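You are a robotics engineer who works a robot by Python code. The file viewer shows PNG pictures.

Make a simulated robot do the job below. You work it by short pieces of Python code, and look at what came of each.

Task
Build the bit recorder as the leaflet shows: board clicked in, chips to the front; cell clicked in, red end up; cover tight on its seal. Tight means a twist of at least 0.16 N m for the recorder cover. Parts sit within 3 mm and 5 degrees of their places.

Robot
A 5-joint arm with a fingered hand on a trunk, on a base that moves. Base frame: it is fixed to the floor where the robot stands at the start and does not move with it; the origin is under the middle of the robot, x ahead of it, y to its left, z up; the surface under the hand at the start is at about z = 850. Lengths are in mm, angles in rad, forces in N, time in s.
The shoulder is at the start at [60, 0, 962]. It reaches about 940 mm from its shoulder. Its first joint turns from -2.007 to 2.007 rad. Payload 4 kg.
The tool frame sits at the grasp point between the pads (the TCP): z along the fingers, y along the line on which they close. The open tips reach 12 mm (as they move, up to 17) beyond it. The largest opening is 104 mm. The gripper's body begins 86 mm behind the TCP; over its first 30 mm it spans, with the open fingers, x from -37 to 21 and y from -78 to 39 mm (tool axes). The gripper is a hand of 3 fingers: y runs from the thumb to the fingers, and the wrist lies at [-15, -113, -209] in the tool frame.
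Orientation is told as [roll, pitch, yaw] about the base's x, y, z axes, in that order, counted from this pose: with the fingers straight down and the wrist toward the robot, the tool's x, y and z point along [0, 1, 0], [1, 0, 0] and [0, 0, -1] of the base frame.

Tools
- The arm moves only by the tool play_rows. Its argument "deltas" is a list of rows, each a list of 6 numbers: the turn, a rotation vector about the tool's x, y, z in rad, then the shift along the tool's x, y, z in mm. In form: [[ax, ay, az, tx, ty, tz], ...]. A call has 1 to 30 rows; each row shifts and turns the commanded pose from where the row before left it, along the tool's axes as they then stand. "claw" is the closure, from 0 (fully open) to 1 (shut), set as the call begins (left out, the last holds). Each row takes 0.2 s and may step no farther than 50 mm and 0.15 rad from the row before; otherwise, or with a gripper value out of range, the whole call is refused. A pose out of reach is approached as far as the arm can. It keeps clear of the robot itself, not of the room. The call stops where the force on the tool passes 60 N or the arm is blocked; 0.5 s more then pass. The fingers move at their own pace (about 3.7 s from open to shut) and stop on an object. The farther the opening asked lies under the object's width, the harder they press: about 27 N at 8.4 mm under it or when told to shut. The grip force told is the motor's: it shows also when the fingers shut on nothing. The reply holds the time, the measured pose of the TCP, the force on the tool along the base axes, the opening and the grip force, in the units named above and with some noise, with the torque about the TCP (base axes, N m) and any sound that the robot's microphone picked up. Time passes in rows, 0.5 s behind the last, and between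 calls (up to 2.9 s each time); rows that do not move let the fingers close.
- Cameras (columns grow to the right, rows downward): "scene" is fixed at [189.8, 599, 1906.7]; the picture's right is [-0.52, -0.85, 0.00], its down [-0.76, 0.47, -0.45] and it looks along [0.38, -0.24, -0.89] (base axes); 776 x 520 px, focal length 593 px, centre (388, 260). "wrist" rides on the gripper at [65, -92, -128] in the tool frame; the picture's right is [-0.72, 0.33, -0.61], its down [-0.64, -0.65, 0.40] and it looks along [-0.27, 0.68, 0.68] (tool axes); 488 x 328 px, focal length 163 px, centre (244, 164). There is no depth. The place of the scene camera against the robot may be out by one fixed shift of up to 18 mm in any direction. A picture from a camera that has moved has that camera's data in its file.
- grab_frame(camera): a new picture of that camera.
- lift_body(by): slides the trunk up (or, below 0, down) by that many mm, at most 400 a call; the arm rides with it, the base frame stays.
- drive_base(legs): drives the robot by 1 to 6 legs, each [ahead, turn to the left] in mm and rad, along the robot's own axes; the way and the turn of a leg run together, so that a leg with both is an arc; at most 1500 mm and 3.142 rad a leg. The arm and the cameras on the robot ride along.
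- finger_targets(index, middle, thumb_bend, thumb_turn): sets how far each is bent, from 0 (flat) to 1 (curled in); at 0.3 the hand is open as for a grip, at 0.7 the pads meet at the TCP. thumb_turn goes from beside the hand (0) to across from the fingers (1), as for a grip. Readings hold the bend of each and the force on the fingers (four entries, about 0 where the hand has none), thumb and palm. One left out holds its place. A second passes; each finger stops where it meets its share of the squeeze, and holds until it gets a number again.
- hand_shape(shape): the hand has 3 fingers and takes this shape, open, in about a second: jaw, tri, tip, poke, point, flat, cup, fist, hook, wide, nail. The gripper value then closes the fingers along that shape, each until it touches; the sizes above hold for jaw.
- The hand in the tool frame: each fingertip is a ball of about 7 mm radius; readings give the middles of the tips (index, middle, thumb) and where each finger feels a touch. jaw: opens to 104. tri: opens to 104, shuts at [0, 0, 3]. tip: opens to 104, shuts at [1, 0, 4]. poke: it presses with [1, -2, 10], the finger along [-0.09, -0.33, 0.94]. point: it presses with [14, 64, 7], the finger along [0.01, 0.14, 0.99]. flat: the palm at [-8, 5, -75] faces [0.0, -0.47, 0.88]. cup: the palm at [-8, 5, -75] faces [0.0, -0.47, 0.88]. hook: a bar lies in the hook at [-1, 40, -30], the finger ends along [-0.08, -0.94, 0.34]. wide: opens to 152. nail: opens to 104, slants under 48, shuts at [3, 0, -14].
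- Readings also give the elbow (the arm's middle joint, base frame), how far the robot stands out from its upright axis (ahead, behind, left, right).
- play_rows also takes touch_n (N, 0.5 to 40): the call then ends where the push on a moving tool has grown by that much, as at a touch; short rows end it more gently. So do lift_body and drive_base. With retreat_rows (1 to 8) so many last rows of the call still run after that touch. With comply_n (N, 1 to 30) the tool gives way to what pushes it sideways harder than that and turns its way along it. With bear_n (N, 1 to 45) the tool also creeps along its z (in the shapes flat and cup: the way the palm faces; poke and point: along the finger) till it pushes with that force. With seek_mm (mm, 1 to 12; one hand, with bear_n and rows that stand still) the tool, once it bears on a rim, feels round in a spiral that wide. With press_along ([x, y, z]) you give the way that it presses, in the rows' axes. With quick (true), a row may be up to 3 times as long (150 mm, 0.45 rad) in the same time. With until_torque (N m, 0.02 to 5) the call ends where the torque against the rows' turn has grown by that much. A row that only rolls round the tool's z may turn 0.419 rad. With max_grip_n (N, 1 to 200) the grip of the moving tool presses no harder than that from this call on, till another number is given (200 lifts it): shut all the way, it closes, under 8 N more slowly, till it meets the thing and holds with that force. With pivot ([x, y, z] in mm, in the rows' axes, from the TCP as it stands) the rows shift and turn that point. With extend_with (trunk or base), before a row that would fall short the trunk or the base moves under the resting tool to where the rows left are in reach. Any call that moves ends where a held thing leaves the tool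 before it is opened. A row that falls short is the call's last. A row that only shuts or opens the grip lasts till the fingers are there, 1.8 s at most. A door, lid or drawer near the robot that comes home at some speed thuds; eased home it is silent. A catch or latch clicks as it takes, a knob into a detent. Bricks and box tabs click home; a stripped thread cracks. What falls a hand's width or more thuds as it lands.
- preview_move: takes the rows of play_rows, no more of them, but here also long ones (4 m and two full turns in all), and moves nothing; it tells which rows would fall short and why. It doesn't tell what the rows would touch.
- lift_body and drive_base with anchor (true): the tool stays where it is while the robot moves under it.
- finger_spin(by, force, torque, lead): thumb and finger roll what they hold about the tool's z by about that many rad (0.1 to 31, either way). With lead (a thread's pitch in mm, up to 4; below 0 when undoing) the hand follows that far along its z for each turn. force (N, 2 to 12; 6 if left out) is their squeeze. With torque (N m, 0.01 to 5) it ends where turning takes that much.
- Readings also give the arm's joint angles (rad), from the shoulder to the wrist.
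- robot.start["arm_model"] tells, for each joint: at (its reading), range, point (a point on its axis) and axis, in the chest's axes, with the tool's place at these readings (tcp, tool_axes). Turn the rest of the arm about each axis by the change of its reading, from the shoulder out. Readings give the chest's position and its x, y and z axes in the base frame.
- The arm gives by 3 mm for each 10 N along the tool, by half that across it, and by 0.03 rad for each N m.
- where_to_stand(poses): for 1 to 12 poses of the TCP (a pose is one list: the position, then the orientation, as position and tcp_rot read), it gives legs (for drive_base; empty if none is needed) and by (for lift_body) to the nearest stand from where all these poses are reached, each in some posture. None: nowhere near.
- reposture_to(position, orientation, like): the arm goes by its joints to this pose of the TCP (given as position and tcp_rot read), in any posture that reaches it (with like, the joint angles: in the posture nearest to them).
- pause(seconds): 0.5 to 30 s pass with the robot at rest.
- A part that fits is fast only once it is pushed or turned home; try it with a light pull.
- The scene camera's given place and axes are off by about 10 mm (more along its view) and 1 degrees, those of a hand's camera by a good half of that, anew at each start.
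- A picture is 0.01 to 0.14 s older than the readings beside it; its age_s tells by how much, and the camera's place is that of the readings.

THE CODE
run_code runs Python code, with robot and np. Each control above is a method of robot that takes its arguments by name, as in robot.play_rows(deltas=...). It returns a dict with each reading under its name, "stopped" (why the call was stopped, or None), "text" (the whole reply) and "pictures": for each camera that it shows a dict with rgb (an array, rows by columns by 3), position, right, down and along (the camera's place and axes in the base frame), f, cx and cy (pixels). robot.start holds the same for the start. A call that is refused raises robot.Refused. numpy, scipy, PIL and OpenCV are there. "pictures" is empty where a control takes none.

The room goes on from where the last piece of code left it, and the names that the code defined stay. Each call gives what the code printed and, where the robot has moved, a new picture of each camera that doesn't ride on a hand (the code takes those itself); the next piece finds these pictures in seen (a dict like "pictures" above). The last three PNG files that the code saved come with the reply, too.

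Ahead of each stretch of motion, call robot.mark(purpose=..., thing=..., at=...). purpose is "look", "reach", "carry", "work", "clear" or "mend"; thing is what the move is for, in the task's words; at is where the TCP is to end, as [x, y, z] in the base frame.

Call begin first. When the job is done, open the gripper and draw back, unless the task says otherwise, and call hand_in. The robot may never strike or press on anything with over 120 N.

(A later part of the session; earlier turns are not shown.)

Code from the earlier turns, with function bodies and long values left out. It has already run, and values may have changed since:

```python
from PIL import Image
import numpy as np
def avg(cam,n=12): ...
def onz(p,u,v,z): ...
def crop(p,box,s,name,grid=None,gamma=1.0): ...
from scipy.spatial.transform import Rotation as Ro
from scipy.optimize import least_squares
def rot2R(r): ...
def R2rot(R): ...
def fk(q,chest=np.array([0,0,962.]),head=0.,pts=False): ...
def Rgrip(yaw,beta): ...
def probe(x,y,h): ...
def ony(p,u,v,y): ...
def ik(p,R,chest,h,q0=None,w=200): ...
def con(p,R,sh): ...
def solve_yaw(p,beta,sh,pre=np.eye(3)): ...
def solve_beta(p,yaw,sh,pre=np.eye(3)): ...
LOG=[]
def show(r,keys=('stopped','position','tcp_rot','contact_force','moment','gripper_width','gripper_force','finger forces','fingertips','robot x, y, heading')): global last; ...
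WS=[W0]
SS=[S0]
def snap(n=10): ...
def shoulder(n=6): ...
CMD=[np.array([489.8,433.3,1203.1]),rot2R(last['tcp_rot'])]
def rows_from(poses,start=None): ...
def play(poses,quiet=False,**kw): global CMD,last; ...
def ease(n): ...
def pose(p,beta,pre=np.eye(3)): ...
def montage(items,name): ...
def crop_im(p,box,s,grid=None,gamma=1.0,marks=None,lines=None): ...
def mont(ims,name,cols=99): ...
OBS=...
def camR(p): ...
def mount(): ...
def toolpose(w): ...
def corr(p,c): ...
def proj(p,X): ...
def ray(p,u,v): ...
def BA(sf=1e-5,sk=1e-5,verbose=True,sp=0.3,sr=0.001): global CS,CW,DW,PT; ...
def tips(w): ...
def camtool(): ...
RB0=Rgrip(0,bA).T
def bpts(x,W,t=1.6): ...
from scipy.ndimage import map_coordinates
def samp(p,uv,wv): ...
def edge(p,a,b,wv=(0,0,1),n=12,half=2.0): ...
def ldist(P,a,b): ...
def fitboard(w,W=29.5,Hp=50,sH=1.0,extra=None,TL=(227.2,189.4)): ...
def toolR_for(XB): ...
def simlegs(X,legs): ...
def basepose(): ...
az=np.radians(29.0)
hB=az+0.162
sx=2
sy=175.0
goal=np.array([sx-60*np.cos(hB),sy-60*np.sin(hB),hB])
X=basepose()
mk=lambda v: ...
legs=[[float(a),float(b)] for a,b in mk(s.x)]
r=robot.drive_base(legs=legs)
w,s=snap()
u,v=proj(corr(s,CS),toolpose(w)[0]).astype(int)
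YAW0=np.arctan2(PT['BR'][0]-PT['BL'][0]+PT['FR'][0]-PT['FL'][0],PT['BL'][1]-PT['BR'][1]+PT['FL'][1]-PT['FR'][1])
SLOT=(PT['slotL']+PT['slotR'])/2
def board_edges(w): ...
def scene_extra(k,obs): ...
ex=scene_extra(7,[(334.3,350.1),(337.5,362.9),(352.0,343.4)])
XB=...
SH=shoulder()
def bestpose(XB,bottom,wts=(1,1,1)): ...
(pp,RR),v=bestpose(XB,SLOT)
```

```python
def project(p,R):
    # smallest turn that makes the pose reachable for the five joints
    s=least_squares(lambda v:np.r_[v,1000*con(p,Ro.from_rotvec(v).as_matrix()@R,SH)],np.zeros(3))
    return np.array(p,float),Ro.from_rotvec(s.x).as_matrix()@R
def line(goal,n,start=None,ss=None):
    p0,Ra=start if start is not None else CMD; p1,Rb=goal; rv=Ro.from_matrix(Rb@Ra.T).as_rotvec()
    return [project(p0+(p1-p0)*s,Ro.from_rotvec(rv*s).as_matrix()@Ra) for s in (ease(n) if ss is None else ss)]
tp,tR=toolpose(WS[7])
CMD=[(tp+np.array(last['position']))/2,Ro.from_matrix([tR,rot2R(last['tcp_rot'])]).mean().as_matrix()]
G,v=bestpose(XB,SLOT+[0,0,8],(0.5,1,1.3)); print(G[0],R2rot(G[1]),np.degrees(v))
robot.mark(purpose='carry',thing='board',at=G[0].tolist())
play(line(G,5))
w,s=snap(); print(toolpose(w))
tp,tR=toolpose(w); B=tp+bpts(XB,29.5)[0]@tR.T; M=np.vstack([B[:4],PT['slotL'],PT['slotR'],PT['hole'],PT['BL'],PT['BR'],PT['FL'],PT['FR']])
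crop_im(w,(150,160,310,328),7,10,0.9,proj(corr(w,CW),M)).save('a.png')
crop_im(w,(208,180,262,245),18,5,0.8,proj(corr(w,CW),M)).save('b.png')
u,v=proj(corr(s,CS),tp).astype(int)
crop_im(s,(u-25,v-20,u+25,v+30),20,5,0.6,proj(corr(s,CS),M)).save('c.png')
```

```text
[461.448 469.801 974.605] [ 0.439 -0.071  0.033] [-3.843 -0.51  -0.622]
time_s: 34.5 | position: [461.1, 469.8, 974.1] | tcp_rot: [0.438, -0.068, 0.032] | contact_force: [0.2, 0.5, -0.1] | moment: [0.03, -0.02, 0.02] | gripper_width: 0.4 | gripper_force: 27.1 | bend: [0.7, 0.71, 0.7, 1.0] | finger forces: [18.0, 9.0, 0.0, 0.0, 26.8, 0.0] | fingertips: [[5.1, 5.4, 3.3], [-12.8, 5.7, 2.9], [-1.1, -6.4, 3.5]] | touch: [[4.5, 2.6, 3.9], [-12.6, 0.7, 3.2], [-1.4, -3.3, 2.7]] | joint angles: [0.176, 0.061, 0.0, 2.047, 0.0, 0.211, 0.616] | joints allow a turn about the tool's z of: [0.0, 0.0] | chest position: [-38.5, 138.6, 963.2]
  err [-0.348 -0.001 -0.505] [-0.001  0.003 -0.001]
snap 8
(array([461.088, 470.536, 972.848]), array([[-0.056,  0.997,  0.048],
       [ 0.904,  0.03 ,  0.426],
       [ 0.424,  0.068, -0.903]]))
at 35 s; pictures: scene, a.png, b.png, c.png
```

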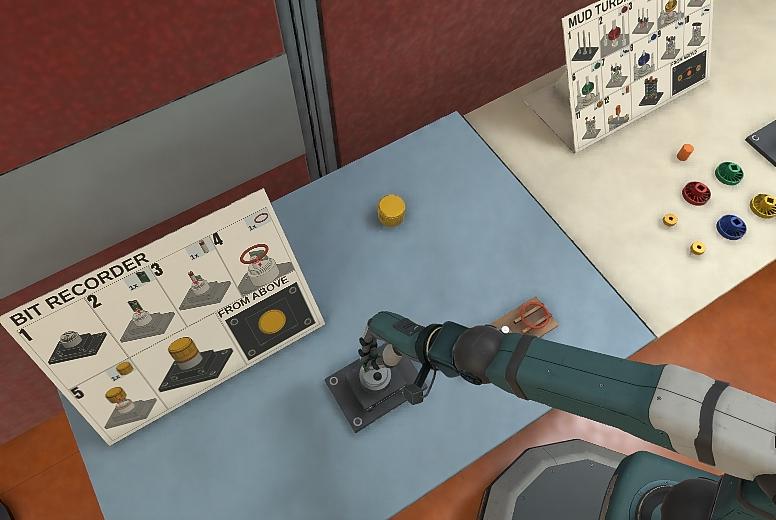

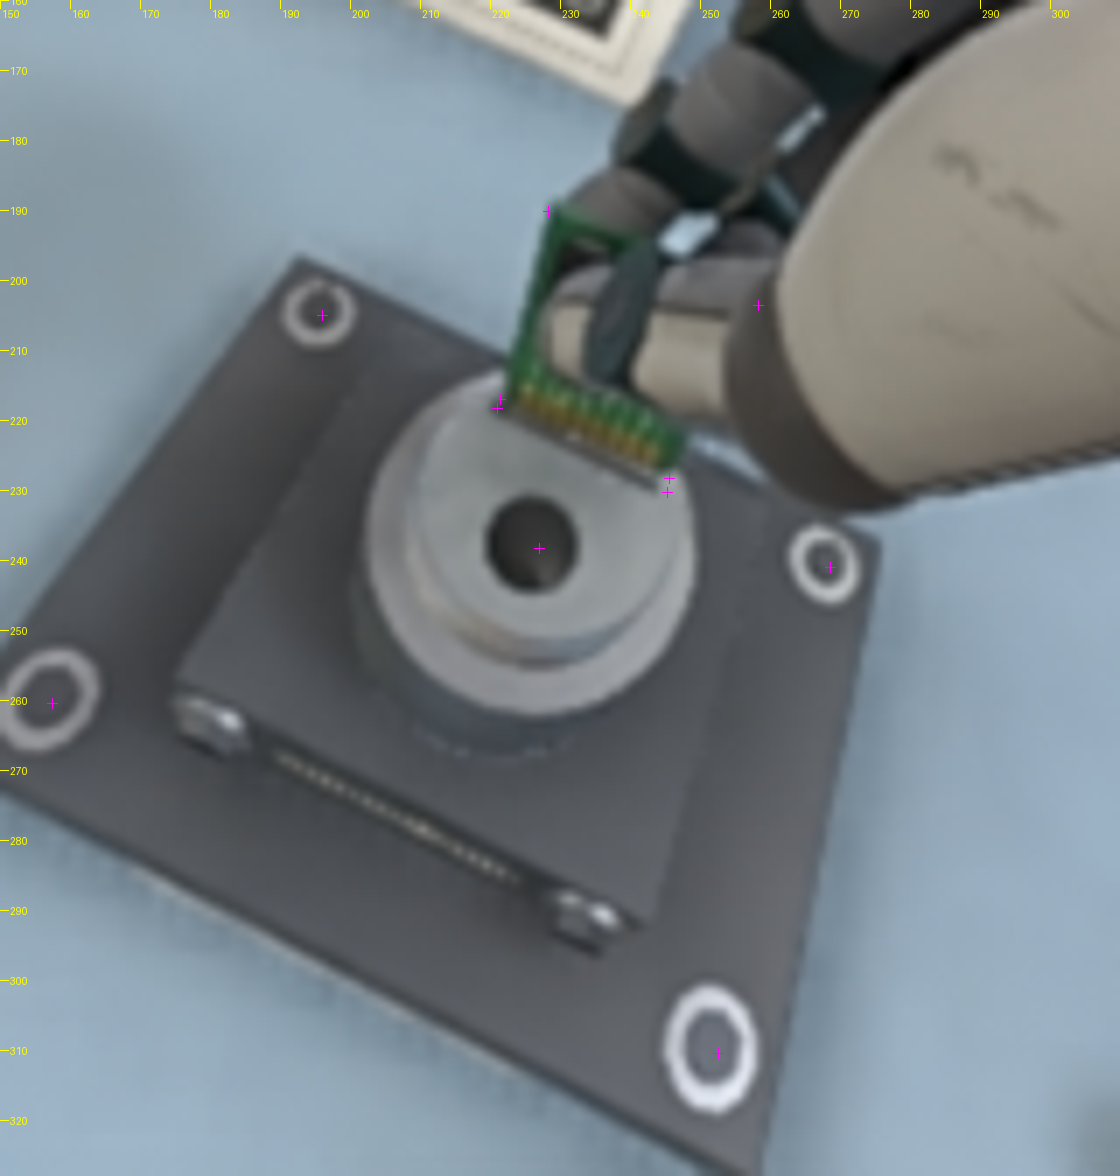

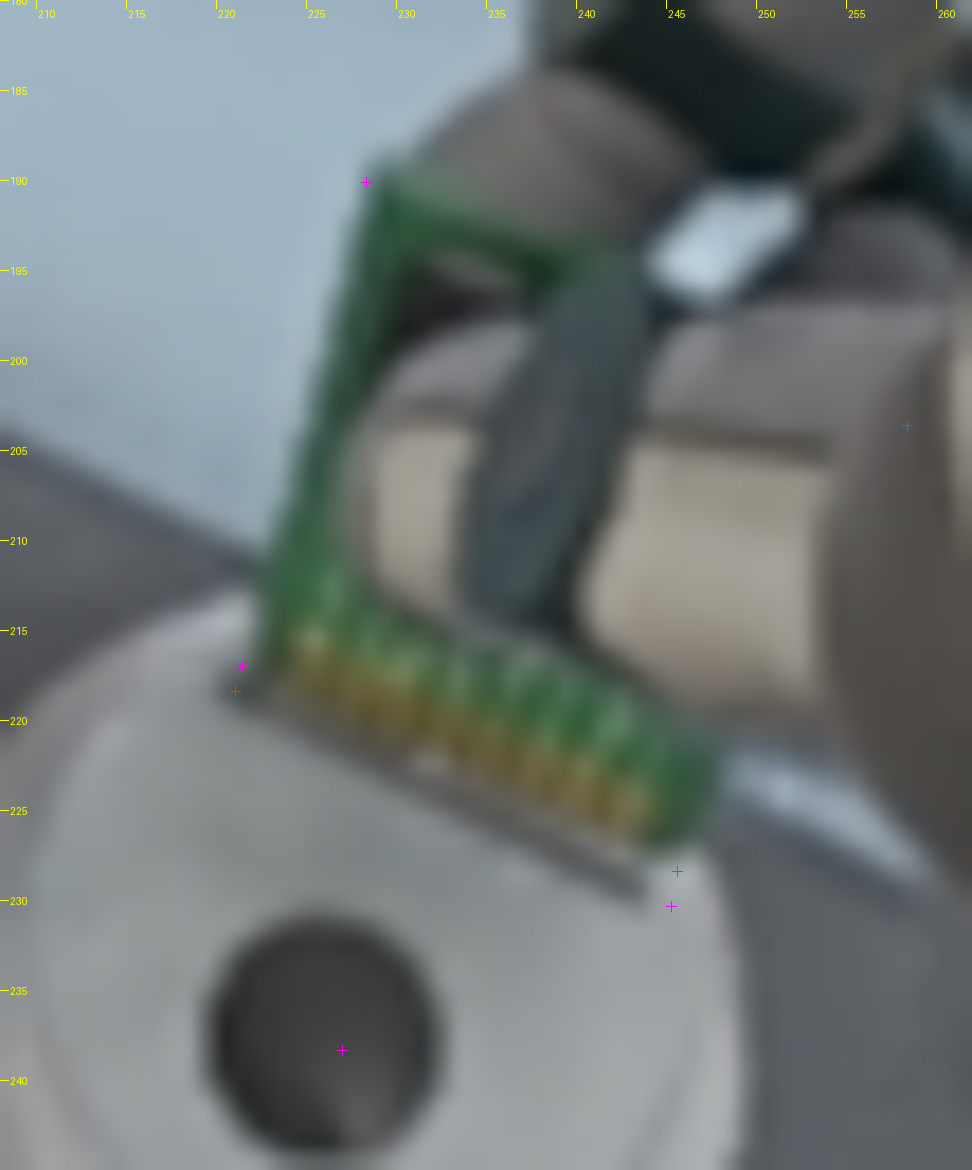

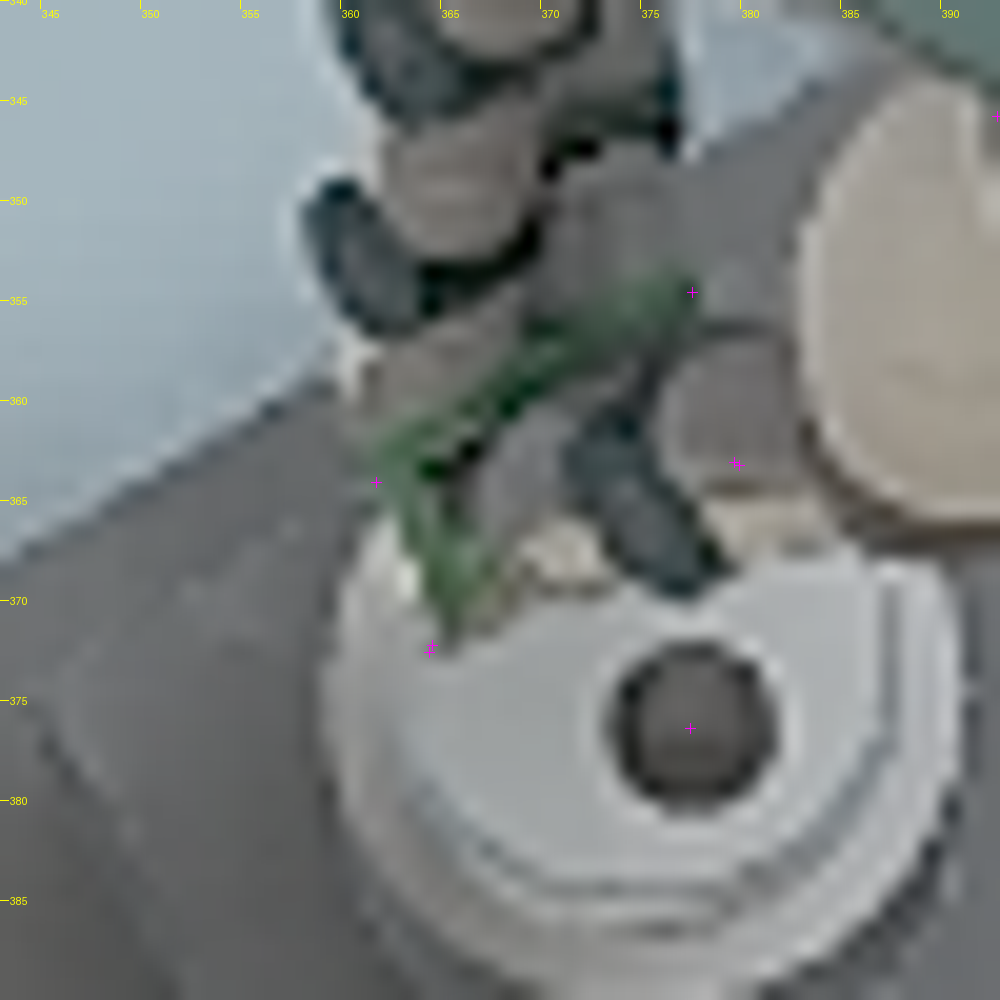

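```python
OBS[8]=dict(BL=(195.5,204.7),BR=(267.9,240.6),FL=(156.6,259.9),FR=(251.5,309.7),hole=(226.0,237.7),slotL=(220.3,218.0),slotR=(244.0,229.9))
MT,MR=mount();BA(verbose=False,sp=0.7,sr=0.0015);CT=camtool()
for n in ('cell','slotL','slotR','hole','cover'): print(n,PT[n])
SLOT=(PT['slotL']+PT['slotR'])/2
def truetool(k):
    return toolpose(corr(WS[k],np.r_[DW[k],0,0]))
XB=fitboard(WS[7],sH=0.7,extra=scene_extra(7,[(334.3,350.1),(337.5,362.9),(352.0,343.4)]),TL=(228.2,190))
tp,tR=truetool(8); P,Rb,o=bpts(XB,29.5); bot=tp+tR@P[4]
print(tp,CMD[0],'bottom-slot',bot-SLOT,np.degrees(Ro.from_matrix(tR@Rb).as_rotvec()))
OFF=CMD[0]+CMD[1]@P[4]-bot; print(OFF)
SH=shoulder()
if np.abs(OFF).max()<3:
    ps=[bestpose(XB,SLOT+OFF+[0,0.04*min(z,0),z],(0.5,1,1.3))[0] for z in (5,3,1.5,0,-1.5,-3,-5,-7)]
    robot.mark(purpose='carry',thing='board',at=ps[-1][0].tolist())
    play(ps,touch_n=3)
    w,s=snap(); print(toolpose(w))
    crop_im(w,(208,180,262,245),18,5,0.8).save('b.png')
    crop_im(s,(343,340,393,390),20,5,0.6).save('c.png')
```

```text
cost 33.710208329224194 197
CS [ 0.285  5.86   8.39   0.015 -0.004 -0.007 -0.     0.   ] [3.183 2.982 1.364 0.003 0.003 0.001 0.    0.   ]
CW [ 0.363 -0.077 15.579  0.001  0.005 -0.007  0.    -0.   ] [0.449 0.444 0.875 0.002 0.002 0.002 0.    0.   ]
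cell [405.603 224.458 905.36 ]
slotL [461.748 480.574 923.503]
slotR [462.167 450.015 923.486]
hole [444.8   465.167 923.556]
cover [740.513 256.91  889.161]
[ 0.511 -1.765  6.732] [ 1.156  3.779 -1.568] 50.4 cost 10.15 bottom [ -2.799  -0.703 -43.586] sd [0.286 0.563 0.544]
[461.159 469.316 973.141] [461.448 469.801 974.605] bottom-slot [-0.52  -0.549  6.205] [-3.88  -0.229 -0.111]
[0.426 0.536 1.461]
time_s: 36.4 | position: [463.7, 470.3, 967.1] | tcp_rot: [0.438, -0.065, 0.031] | contact_force: [-0.1, -0.3, 0.0] | moment: [0.02, -0.03, -0.01] | gripper_width: 0.4 | gripper_force: 27.4 | bend: [0.71, 0.7, 0.7, 1.0] | finger forces: [16.6, 9.3, 0.0, 0.0, 26.0, 0.0] | fingertips: [[5.8, 3.7, 2.9], [-11.6, 6.9, 4.2], [-2.1, -7.6, 2.9]] | touch: [[5.3, -0.3, 3.2], [-11.4, 3.3, 4.2], [-0.7, -3.2, 2.8]] | joint angles: [0.176, 0.072, 0.0, 2.053, 0.0, 0.197, 0.616] | joints allow a turn about the tool's z of: [0.0, 0.0] | chest position: [-38.5, 138.6, 963.2] | stopped in row 7: the force on the tool changed by as much as was asked; the commanded pose now lies on the row's line, as far along as the tool got
  err [1.797 0.234 5.7  ] [-0.001  0.007 -0.002]
snap 9
(array([462.8  , 470.92 , 968.847]), array([[-0.056,  0.997,  0.047],
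       [ 0.904,  0.031,  0.426],
       [ 0.424,  0.066, -0.903]]))
at 36 s; pictures: scene, b.png, c.png
```

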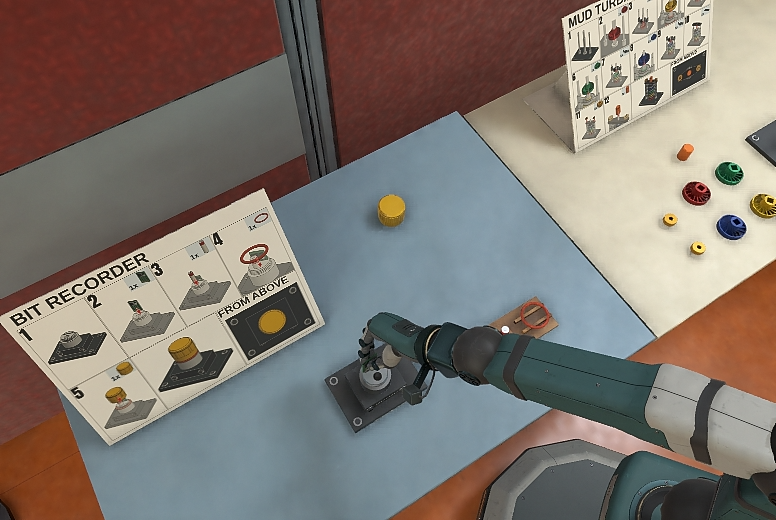

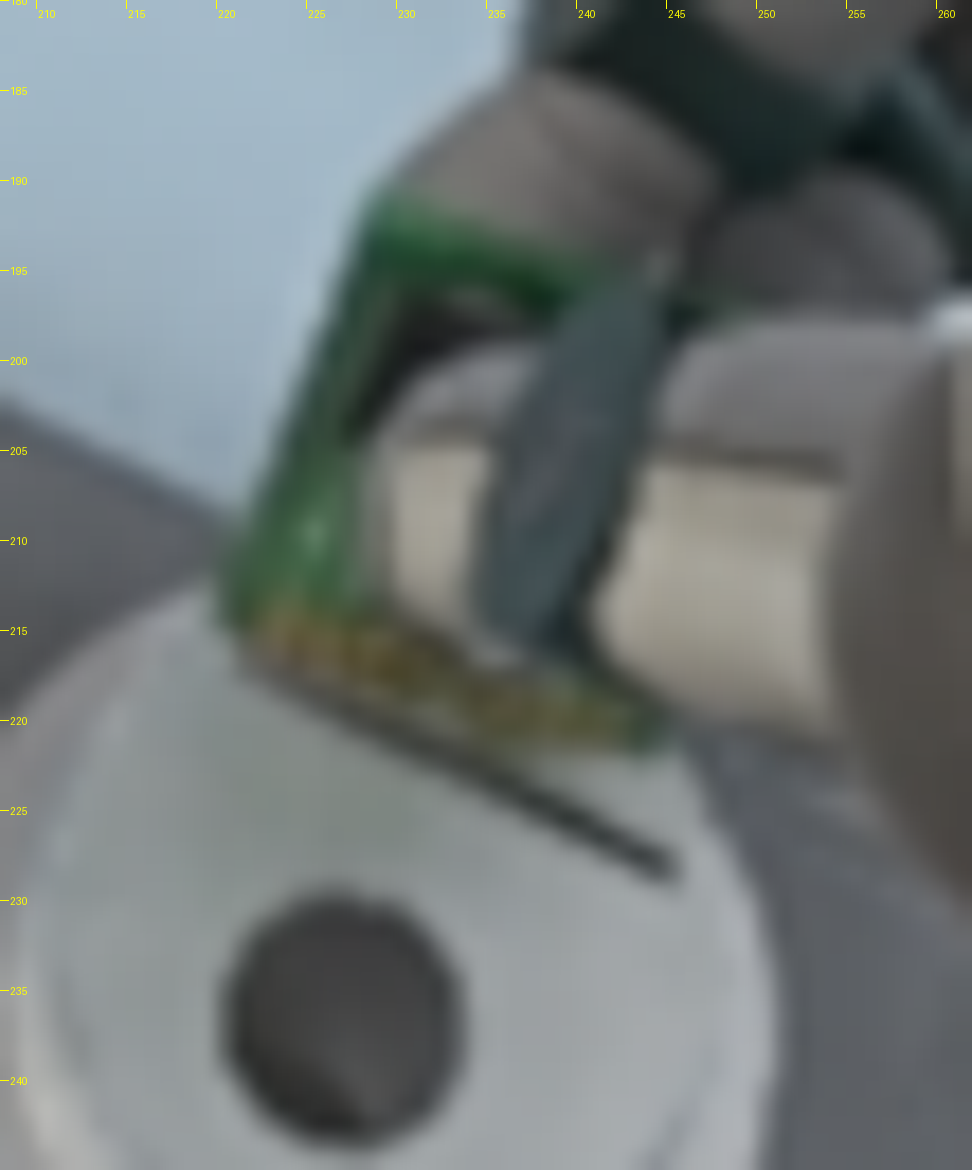

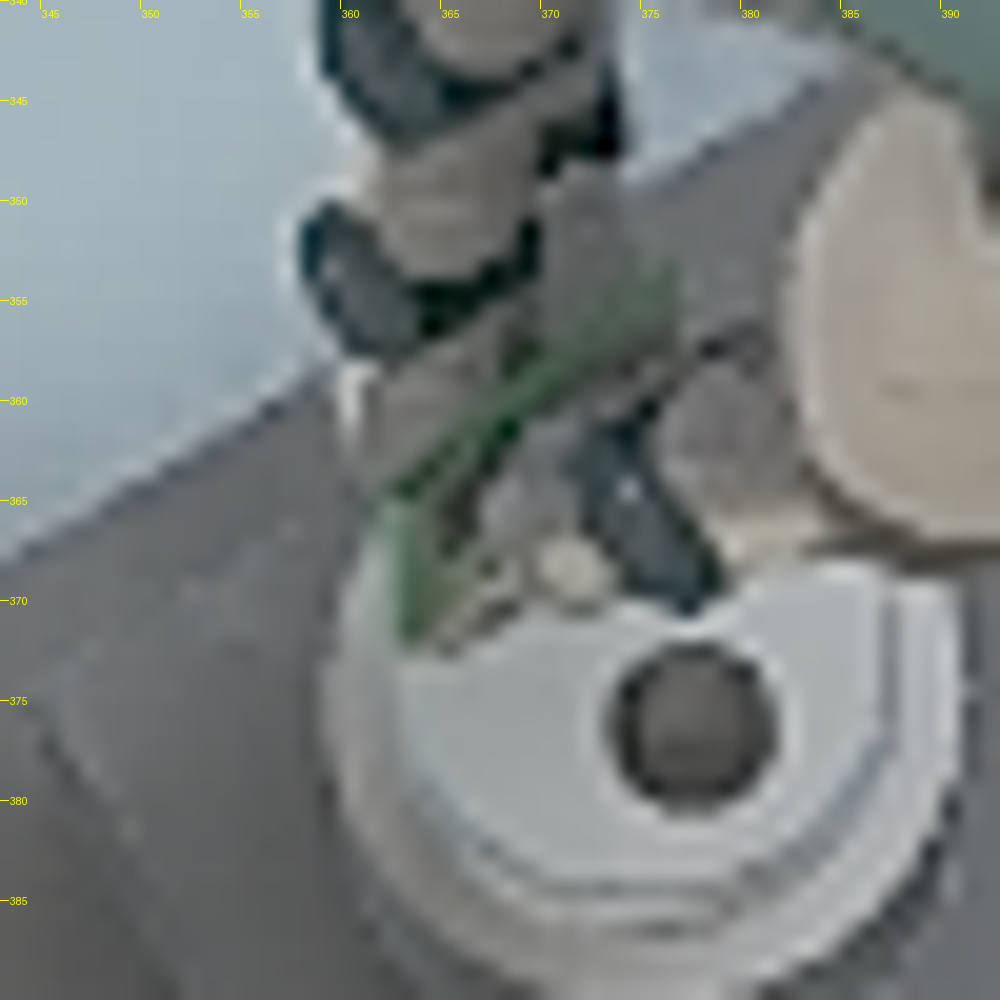

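```python
def ringcentre(p,cam,X,rad,ch=(1/3,1/3,1/3),sign=1,half=2.0):
    # fits the shift (px) of a horizontal circle's edge
    th=np.linspace(0,2*np.pi,48,endpoint=False); U=np.c_[np.cos(th),np.sin(th),0*th]
    c=proj(cam,X); a=proj(cam,X+U*(rad-1.2)); b=proj(cam,X+U*(rad+1.2)); g=p['rgb']@np.array(ch)
    from scipy.optimize import minimize
    from scipy.ndimage import spline_filter
    gs=spline_filter(g)
    sm=lambda uv:map_coordinates(gs,[uv[:,1]-.5,uv[:,0]-.5],order=3,prefilter=False,mode='mirror')
    sc=lambda d:-sign*np.mean(sm(a+d)-sm(b+d))
    d0=min([np.array([i,j]) for i in np.arange(-3,3.1,1) for j in np.arange(-3,3.1,1)],key=sc)
    s=minimize(sc,d0,method='Nelder-Mead',options=dict(initial_simplex=d0+np.array([[0,0],[.5,0],[0,.5]]),xatol=.01)); return c+s.x,-s.fun
def autoobs(k,names=('BL','BR','FL','FR','hole')):
    wc=corr(WS[k],CW); o={}
    for n in names:
        c,q=ringcentre(WS[k],wc,PT[n],7.5 if n=='hole' else 7.6,sign=-1 if n=='hole' else 1); print(n,c,round(q),end='; ')
        if q>25: o[n]=tuple(c)
    print(); return o
print(OBS[8]); autoobs(8); OBS[9]=autoobs(9)
def localize(k,o=None):
    o=o or OBS[k]; ns=list(o)
    f=lambda d:np.r_[((proj(corr(WS[k],CW+np.r_[d,0,0]),[PT[n] for n in ns])-np.array([o[n] for n in ns]))/.15).ravel(),d/np.array([.8]*3+[.0015]*3)]
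    s=least_squares(f,np.zeros(6)); DW[k]=s.x; return truetool(k)
for k in (8,9):
    tp,tR=localize(k); print(tp,R2rot(tR))
def board_edges(w):
    return edge(w,(226.9,194),(221.7,207.5),n=14),edge(w,(230,218.6),(242,221.9),n=14),np.array([[244.9,221.6]])
ft=np.array([[6.3,4.0,3.3],[-11.5,7.2,3.8],[-1.3,-7.9,3.0]])
ex=scene_extra(9,[(362.3,365.8),(363.0,372.6),(376.9,353.7)])
XB=fitboard(WS[9],sH=0.7,extra=ex,TL=(227.7,192));print(ex(XB))
P,Rb,o=bpts(XB,29.5); B=tp+P@tR.T; print(B-SLOT,np.degrees(Ro.from_matrix(tR@Rb).as_rotvec()))
G,v=bestpose(XB,SLOT+[0,0,3]); print(G[0],R2rot(G[1]),np.degrees(v))
crop_im(WS[9],(208,180,262,245),18,5,0.8,np.vstack([proj(CT,P[:4]),*board_edges(WS[9])])).save('b.png')
crop_im(SS[9],(343,340,393,390),20,5,0.6,proj(corr(SS[9],CS),B[:4])).save('c.png')
```

```text
{'BL': (195.5, 204.7), 'BR': (267.9, 240.6), 'FL': (156.6, 259.9), 'FR': (251.5, 309.7), 'hole': (226.0, 237.7), 'slotL': (220.3, 218.0), 'slotR': (244.0, 229.9)}
BL [195.636 204.608] 48; BR [267.817 240.495] 79; FL [156.96  259.729] 69; FR [251.684 309.59 ] 119; hole [226.093 237.632] 89; 
BL [195.855 203.175] 50; BR [269.475 239.705] 85; FL [156.463 259.235] 69; FR [253.295 310.174] 127; hole [227.209 236.601] 87; 
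[461.144 469.315 973.266] [ 0.438 -0.068  0.031]
[461.848 469.822 967.822] [ 0.438 -0.065  0.031]
[-0.526 -2.279  7.519] [ 5.288 -0.628  8.5  ] 50.1 cost 12.4 bottom [ -0.321   2.365 -42.399] sd [0.379 0.517 0.713]
[ 1.662 -1.173 -0.999  1.112 -0.664  0.061 -0.084  0.242]
[[ -4.504  17.263  51.82 ]
 [ -1.043  17.569   1.806]
 [  4.226 -11.456   1.993]
 [  0.765 -11.762  52.007]
 [  2.377   3.199   1.955]] [-0.007 -3.98  10.297]
[463.96  464.435 968.905] [ 0.487  0.041 -0.081] [3.271 1.776 3.125]
at 36 s; pictures: b.png, c.png
```

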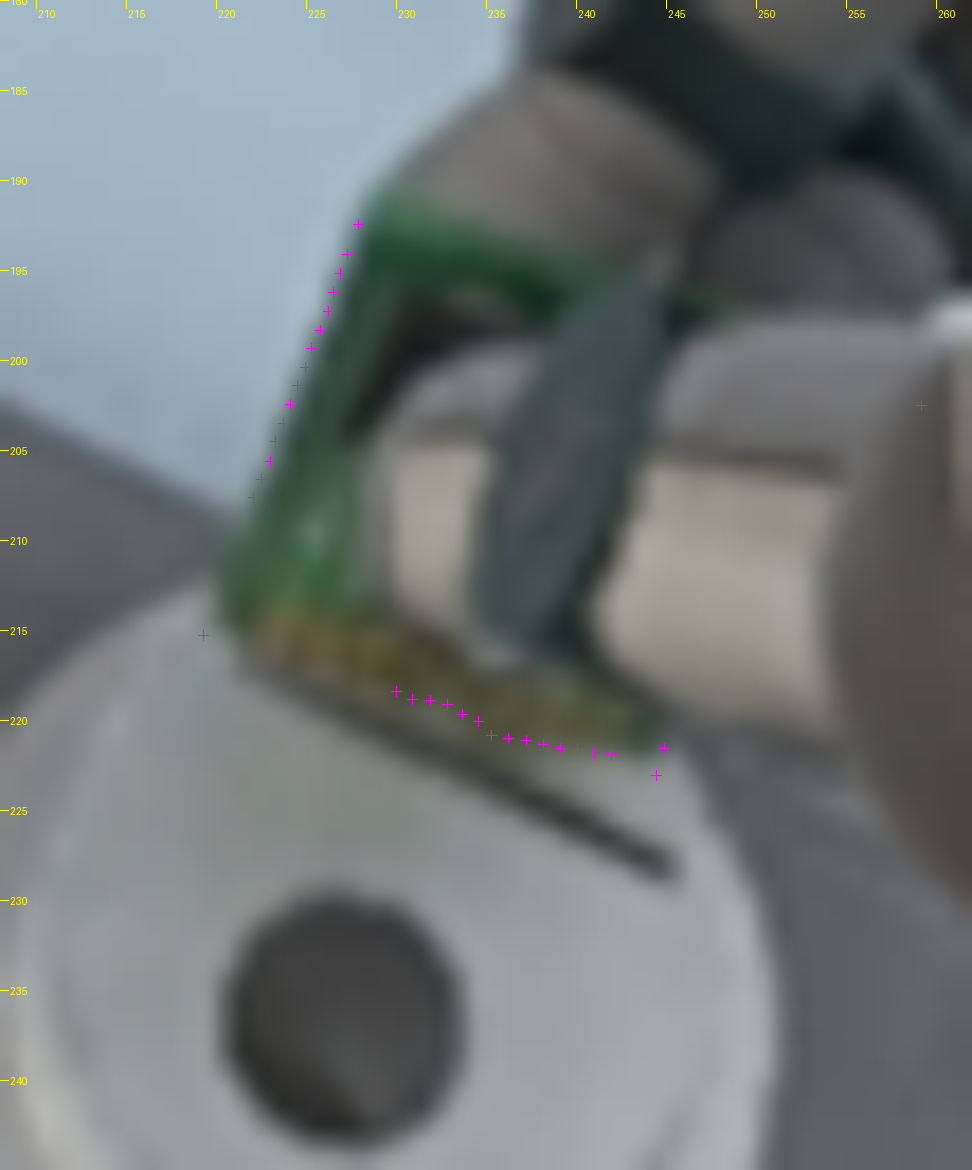

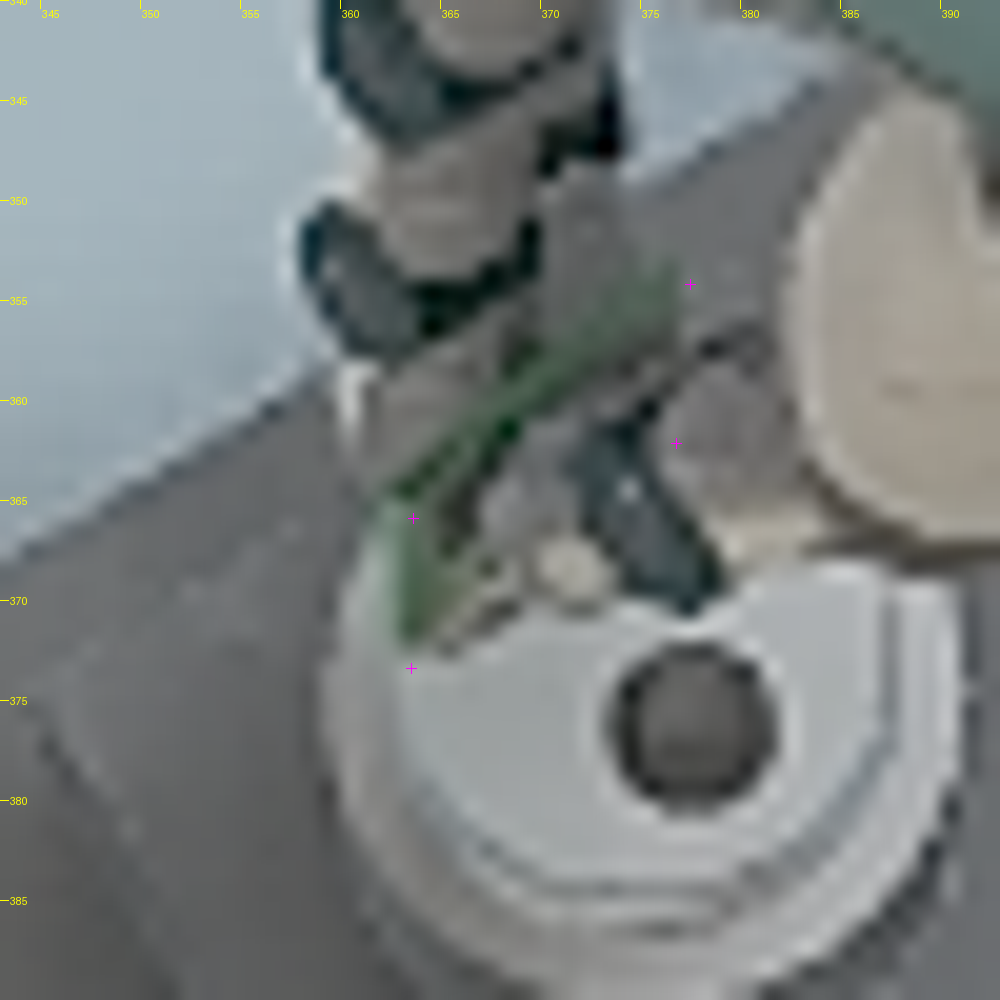

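```python
def fit3(TL,BL,BR,H=51.3,W=29.5,extra=None):
    def f(x):
        P,R,o=bpts(x,W); e=(proj(CT,P[:3])-np.array([TL,BL,BR]))/np.array([[.2,.5],[.2,.2],[.25,.2]]); d=(ft-o)@R[:,0]
        return np.r_[e.ravel(),(d[0]-d[1])/1.5,((d[0]+d[1])/2+d[2]+0.7)/1.,(x[6]-H)/0.01,extra(x) if extra else []]
    s=least_squares(f,[0,0,5,0,0,0,H]); print(s.x[:3],np.degrees(s.x[3:6]),'cost',round(s.cost,2),'bottom',RB0.T@bpts(s.x,W)[0][4]); return s.x
def report(k,XB):
    tp,tR=truetool(k); P,Rb,o=bpts(XB,29.5); n=tR@Rb[:,0]; B=tp+P@tR.T; Z=Ro.from_euler('z',-YAW0).as_matrix()
    print('tool',tp,'L',Z@(B[1]+.8*n-SLOT),'R',Z@(B[2]+.8*n-SLOT),'rot',np.degrees(Ro.from_matrix(Z@tR@Rb).as_rotvec()))
XB=fit3((227.7,192.3),(219.4,215.1),(244.3,222.6),extra=ex); report(9,XB)
tp,tR=truetool(9); CMD=[tp.copy(),tR.copy()]; SH=shoulder()
G,v=bestpose(XB,SLOT+[0,0.5,3.2],(0.65,0.7,1.2)); print(G[0],R2rot(G[1]),np.degrees(v))
ps=line(G,6); ps=[project(p+[0,0,dz],R) for (p,R),dz in zip(ps,(1.5,2,1.5,1,0.5,0))]
robot.mark(purpose='mend',thing='board',at=G[0].tolist())
play(ps)
def look_board():
    w,s=snap(); k=len(WS)-1; OBS[k]=autoobs(k); tp,tR=localize(k); print('true',tp,R2rot(tR),'cmd',CMD[0])
    crop_im(w,(210,182,258,240),20,5,0.8,proj(corr(w,CW+np.r_[DW[k],0,0]),[PT['slotL'],PT['slotR']])).save('b.png')
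    crop_im(s,(343,340,393,390),20,5,0.6).save('c.png')
look_board(); report(10,XB)
```

```text
[-0.65  -2.015  8.228] [ 4.954 -1.402  8.728] cost 3.76 bottom [  0.262   2.493 -42.865]
tool [461.848 469.822 967.822] L [ 0.497 17.801  1.32 ] R [  5.551 -11.261   1.716] rot [-0.364 -4.745  9.891]
[464.263 463.742 969.522] [ 0.51   0.065 -0.117] [4.387 2.163 1.227]
time_s: 37.8 | position: [465.5, 464.9, 968.7] | tcp_rot: [0.509, 0.056, -0.111] | contact_force: [-0.6, -0.3, 0.5] | moment: [-0.02, 0.02, 0.01] | gripper_width: 0.4 | gripper_force: 26.4 | bend: [0.71, 0.7, 0.7, 1.0] | finger forces: [16.9, 9.7, 0.0, 0.0, 26.4, 0.1] | fingertips: [[6.1, 4.9, 4.3], [-9.4, 7.4, 3.9], [-1.3, -7.7, 2.9]] | touch: [[6.5, -0.4, 3.0], [-11.0, 3.3, 4.4], [0.2, -2.5, 3.5]] | joint angles: [0.194, 0.079, 0.0, 2.019, 0.0, 0.29, 0.792] | joints allow a turn about the tool's z of: [0.0, 0.0] | chest position: [-38.5, 138.6, 963.2]
  err [ 1.237  1.158 -0.822] [-0.002 -0.009  0.006]
snap 10
BL [194.957 202.771] 49; BR [273.399 222.115] 16; FL [166.287 263.434] 71; FR [263.955 293.082] 124; hole [227.841 234.959] 95; 
true [464.409 463.869 969.524] [ 0.51   0.057 -0.112] cmd [464.263 463.742 969.522]
tool [464.409 463.869 969.524] L [ 0.116 15.284  4.31 ] R [  0.877 -14.12    2.057] rot [4.359 1.652 1.544]
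at 38 s; pictures: scene, b.png, c.png
```

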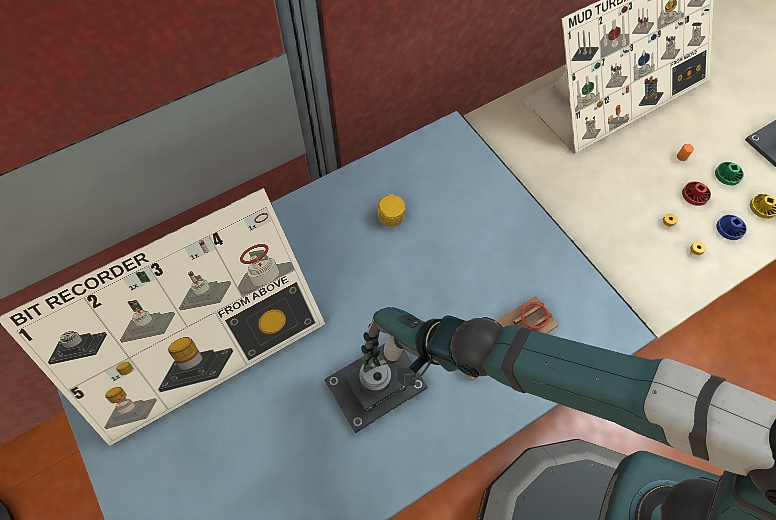

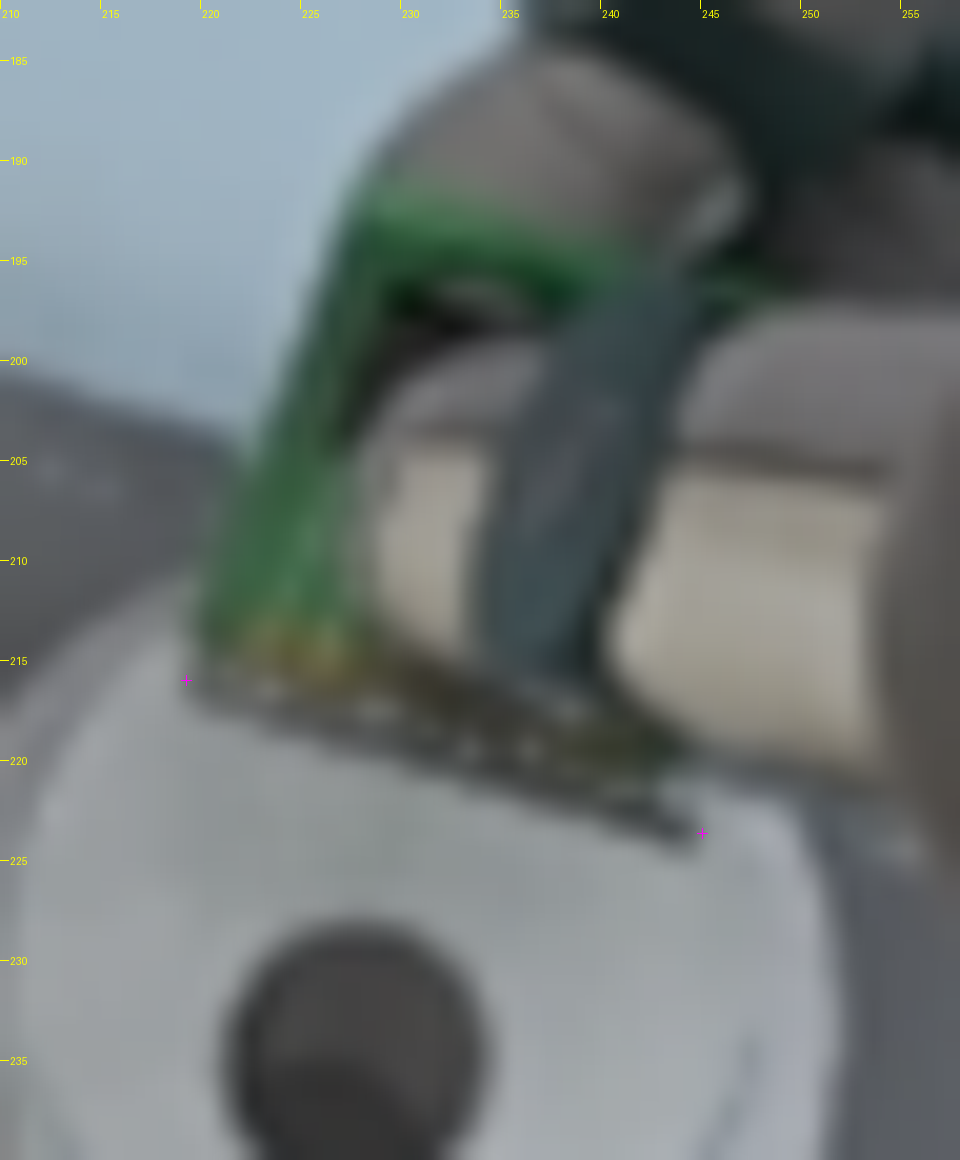

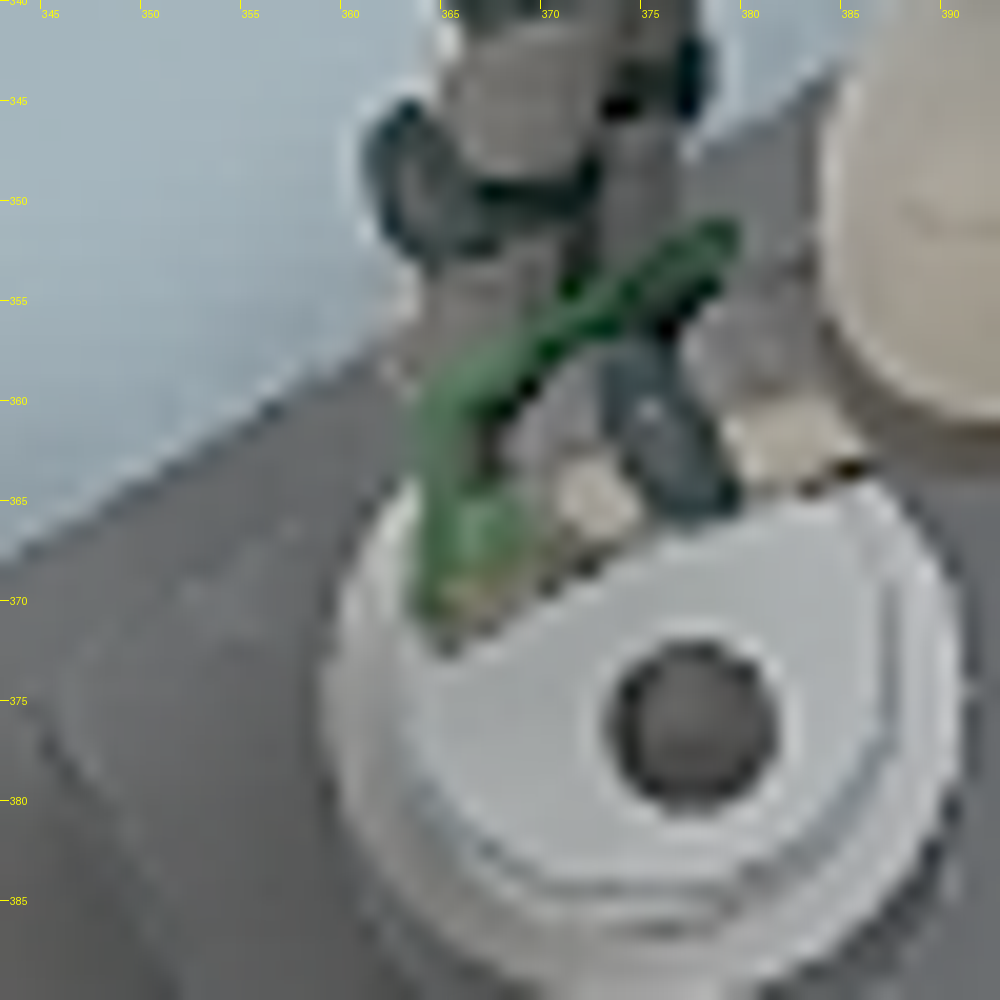

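```python
ex=scene_extra(10,[(364.2,360.6),(363.9,371.7),(380.2,351.6)])
XB=fit3((227.5,192.4),(219.2,214.4),(243.0,221.6),extra=ex); report(10,XB)
wc=corr(WS[10],CW+np.r_[DW[10],0,0])
def rectify(w,cam,z=0,xr=(-8,10),yr=(-20,20),s=25):
    ys=np.arange(yr[1],yr[0],-1/s); xs=np.arange(xr[1],xr[0],-1/s); Y,X=np.meshgrid(ys,xs)
    Pw=SLOT+np.stack([X,Y,0*X+z],-1)@Ro.from_euler('z',YAW0).as_matrix().T; uv=proj(cam,Pw)
    a=np.stack([samp(w,uv,c) for c in np.eye(3)],-1); im=Image.fromarray(np.clip(255*(np.clip(a,0,255)/170)**.8,0,255).astype(np.uint8))
    from PIL import ImageDraw
    d=ImageDraw.Draw(im)
    for x in range(xr[0],xr[1]): d.line([(0,(xr[1]-x)*s),(10,(xr[1]-x)*s)],fill=(255,255,0)); d.text((12,(xr[1]-x)*s-5),str(x),fill=(255,0,0))
    for y in range(yr[0],yr[1],2): d.line([((yr[1]-y)*s,0),((yr[1]-y)*s,10)],fill=(255,255,0)); d.text(((yr[1]-y)*s,12),str(y),fill=(255,0,0))
    return im
mont([rectify(WS[k],corr(WS[k],CW+np.r_[DW[k],0,0])) for k in (9,10)],'a.png',1)
mont([rectify(WS[k],corr(WS[k],CW+np.r_[DW[k],0,0])) for k in (6,7)],'b.png',1)
print(wc['position']-SLOT)
```

```text
[-0.344 -1.834  6.665] [ 5.959 -2.586  8.939] cost 9.88 bottom [  1.542   3.648 -44.306]
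tool [464.409 463.869 969.524] L [ 1.38  16.238  3.015] R [  2.263 -13.122   0.291] rot [5.293 0.41  1.737]
[-71.64    1.961 182.948]
at 38 s; pictures: a.png, b.png
```

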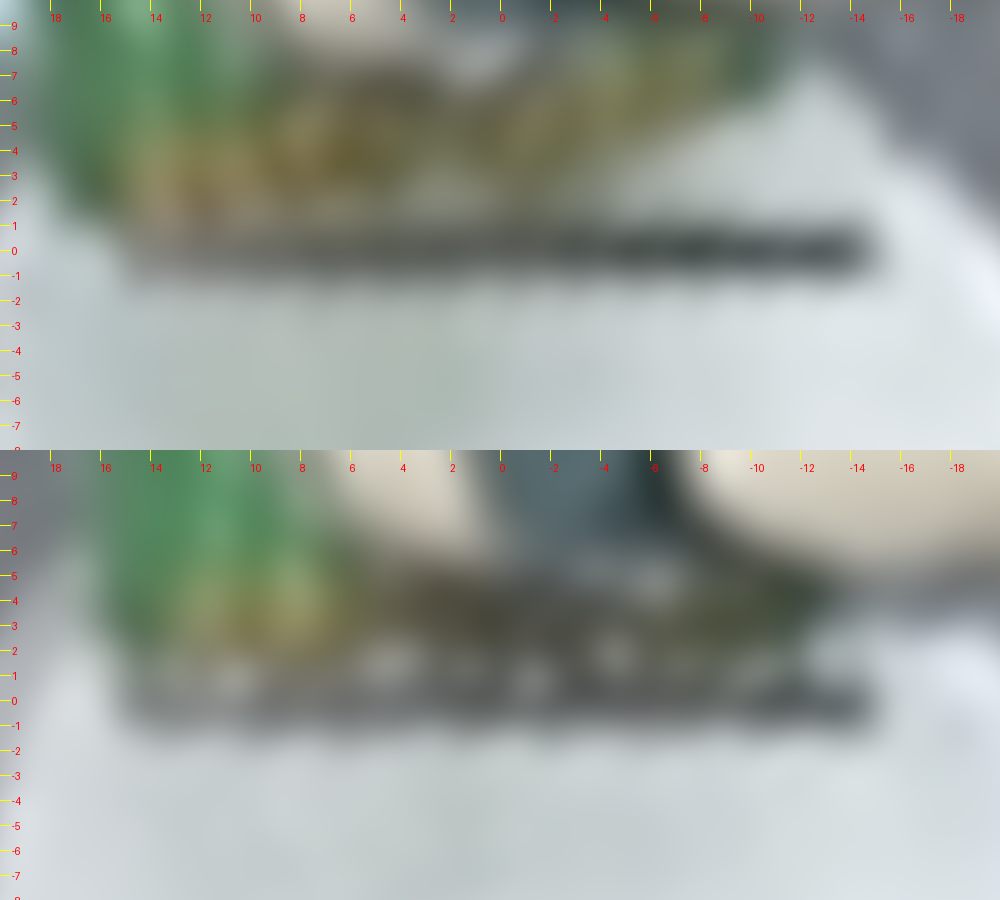

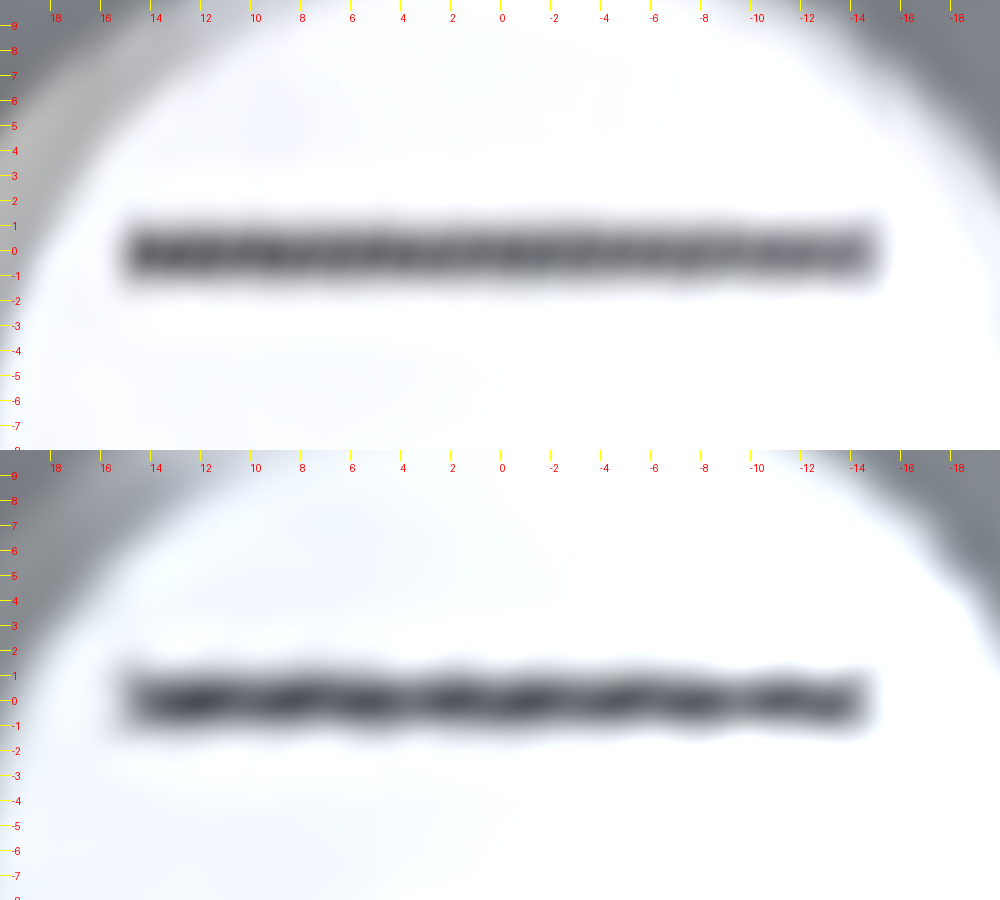

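```python
def rel(d,n,ss=None):
    p0,Ra=CMD; return [project(p0+np.array(d,float)*s,Ra) for s in (np.arange(1,n+1)/n if ss is None else ss)]
ps=rel([-1.9,-1.5,-1.0],3)
robot.mark(purpose='carry',thing='board',at=[462.5,462.5,955])
play(ps,touch_n=2)
look_board(); report(11,XB)
mont([rectify(WS[k],corr(WS[k],CW+np.r_[DW[k],0,0])) for k in (10,11)],'a.png',1)
```

```text
time_s: 38.9 | position: [463.8, 463.8, 970.0] | tcp_rot: [0.509, 0.054, -0.109] | contact_force: [0.1, 0.1, -0.6] | moment: [-0.02, 0.01, 0.02] | gripper_width: 0.4 | gripper_force: 26.9 | bend: [0.71, 0.7, 0.7, 1.0] | finger forces: [16.9, 9.8, 0.1, 0.0, 26.8, 0.0] | fingertips: [[6.1, 4.9, 4.3], [-11.3, 6.9, 3.2], [-1.3, -7.7, 2.9]] | touch: [[5.8, -0.2, 3.8], [-11.1, 2.0, 3.6], [0.0, -3.9, 2.6]] | joint angles: [0.192, 0.073, 0.0, 2.026, 0.0, 0.288, 0.792] | joints allow a turn about the tool's z of: [0.0, 0.0] | chest position: [-38.4, 138.6, 963.2]
  err [1.437 1.558 1.478] [-0.002 -0.011  0.009]
snap 11
BL [194.994 201.547] 45; BR [276.942 225.22 ] 17; FL [166.325 261.613] 75; FR [263.563 291.275] 122; hole [227.627 233.15 ] 90; 
true [462.775 463.159 969.112] [ 0.51   0.057 -0.111] cmd [462.363 462.242 968.522]
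tool [462.775 463.159 969.112] L [-0.279 15.523  2.593] R [  0.645 -13.838  -0.115] rot [5.263 0.403 1.817]
at 39 s; pictures: scene, b.png, c.png, a.png
```

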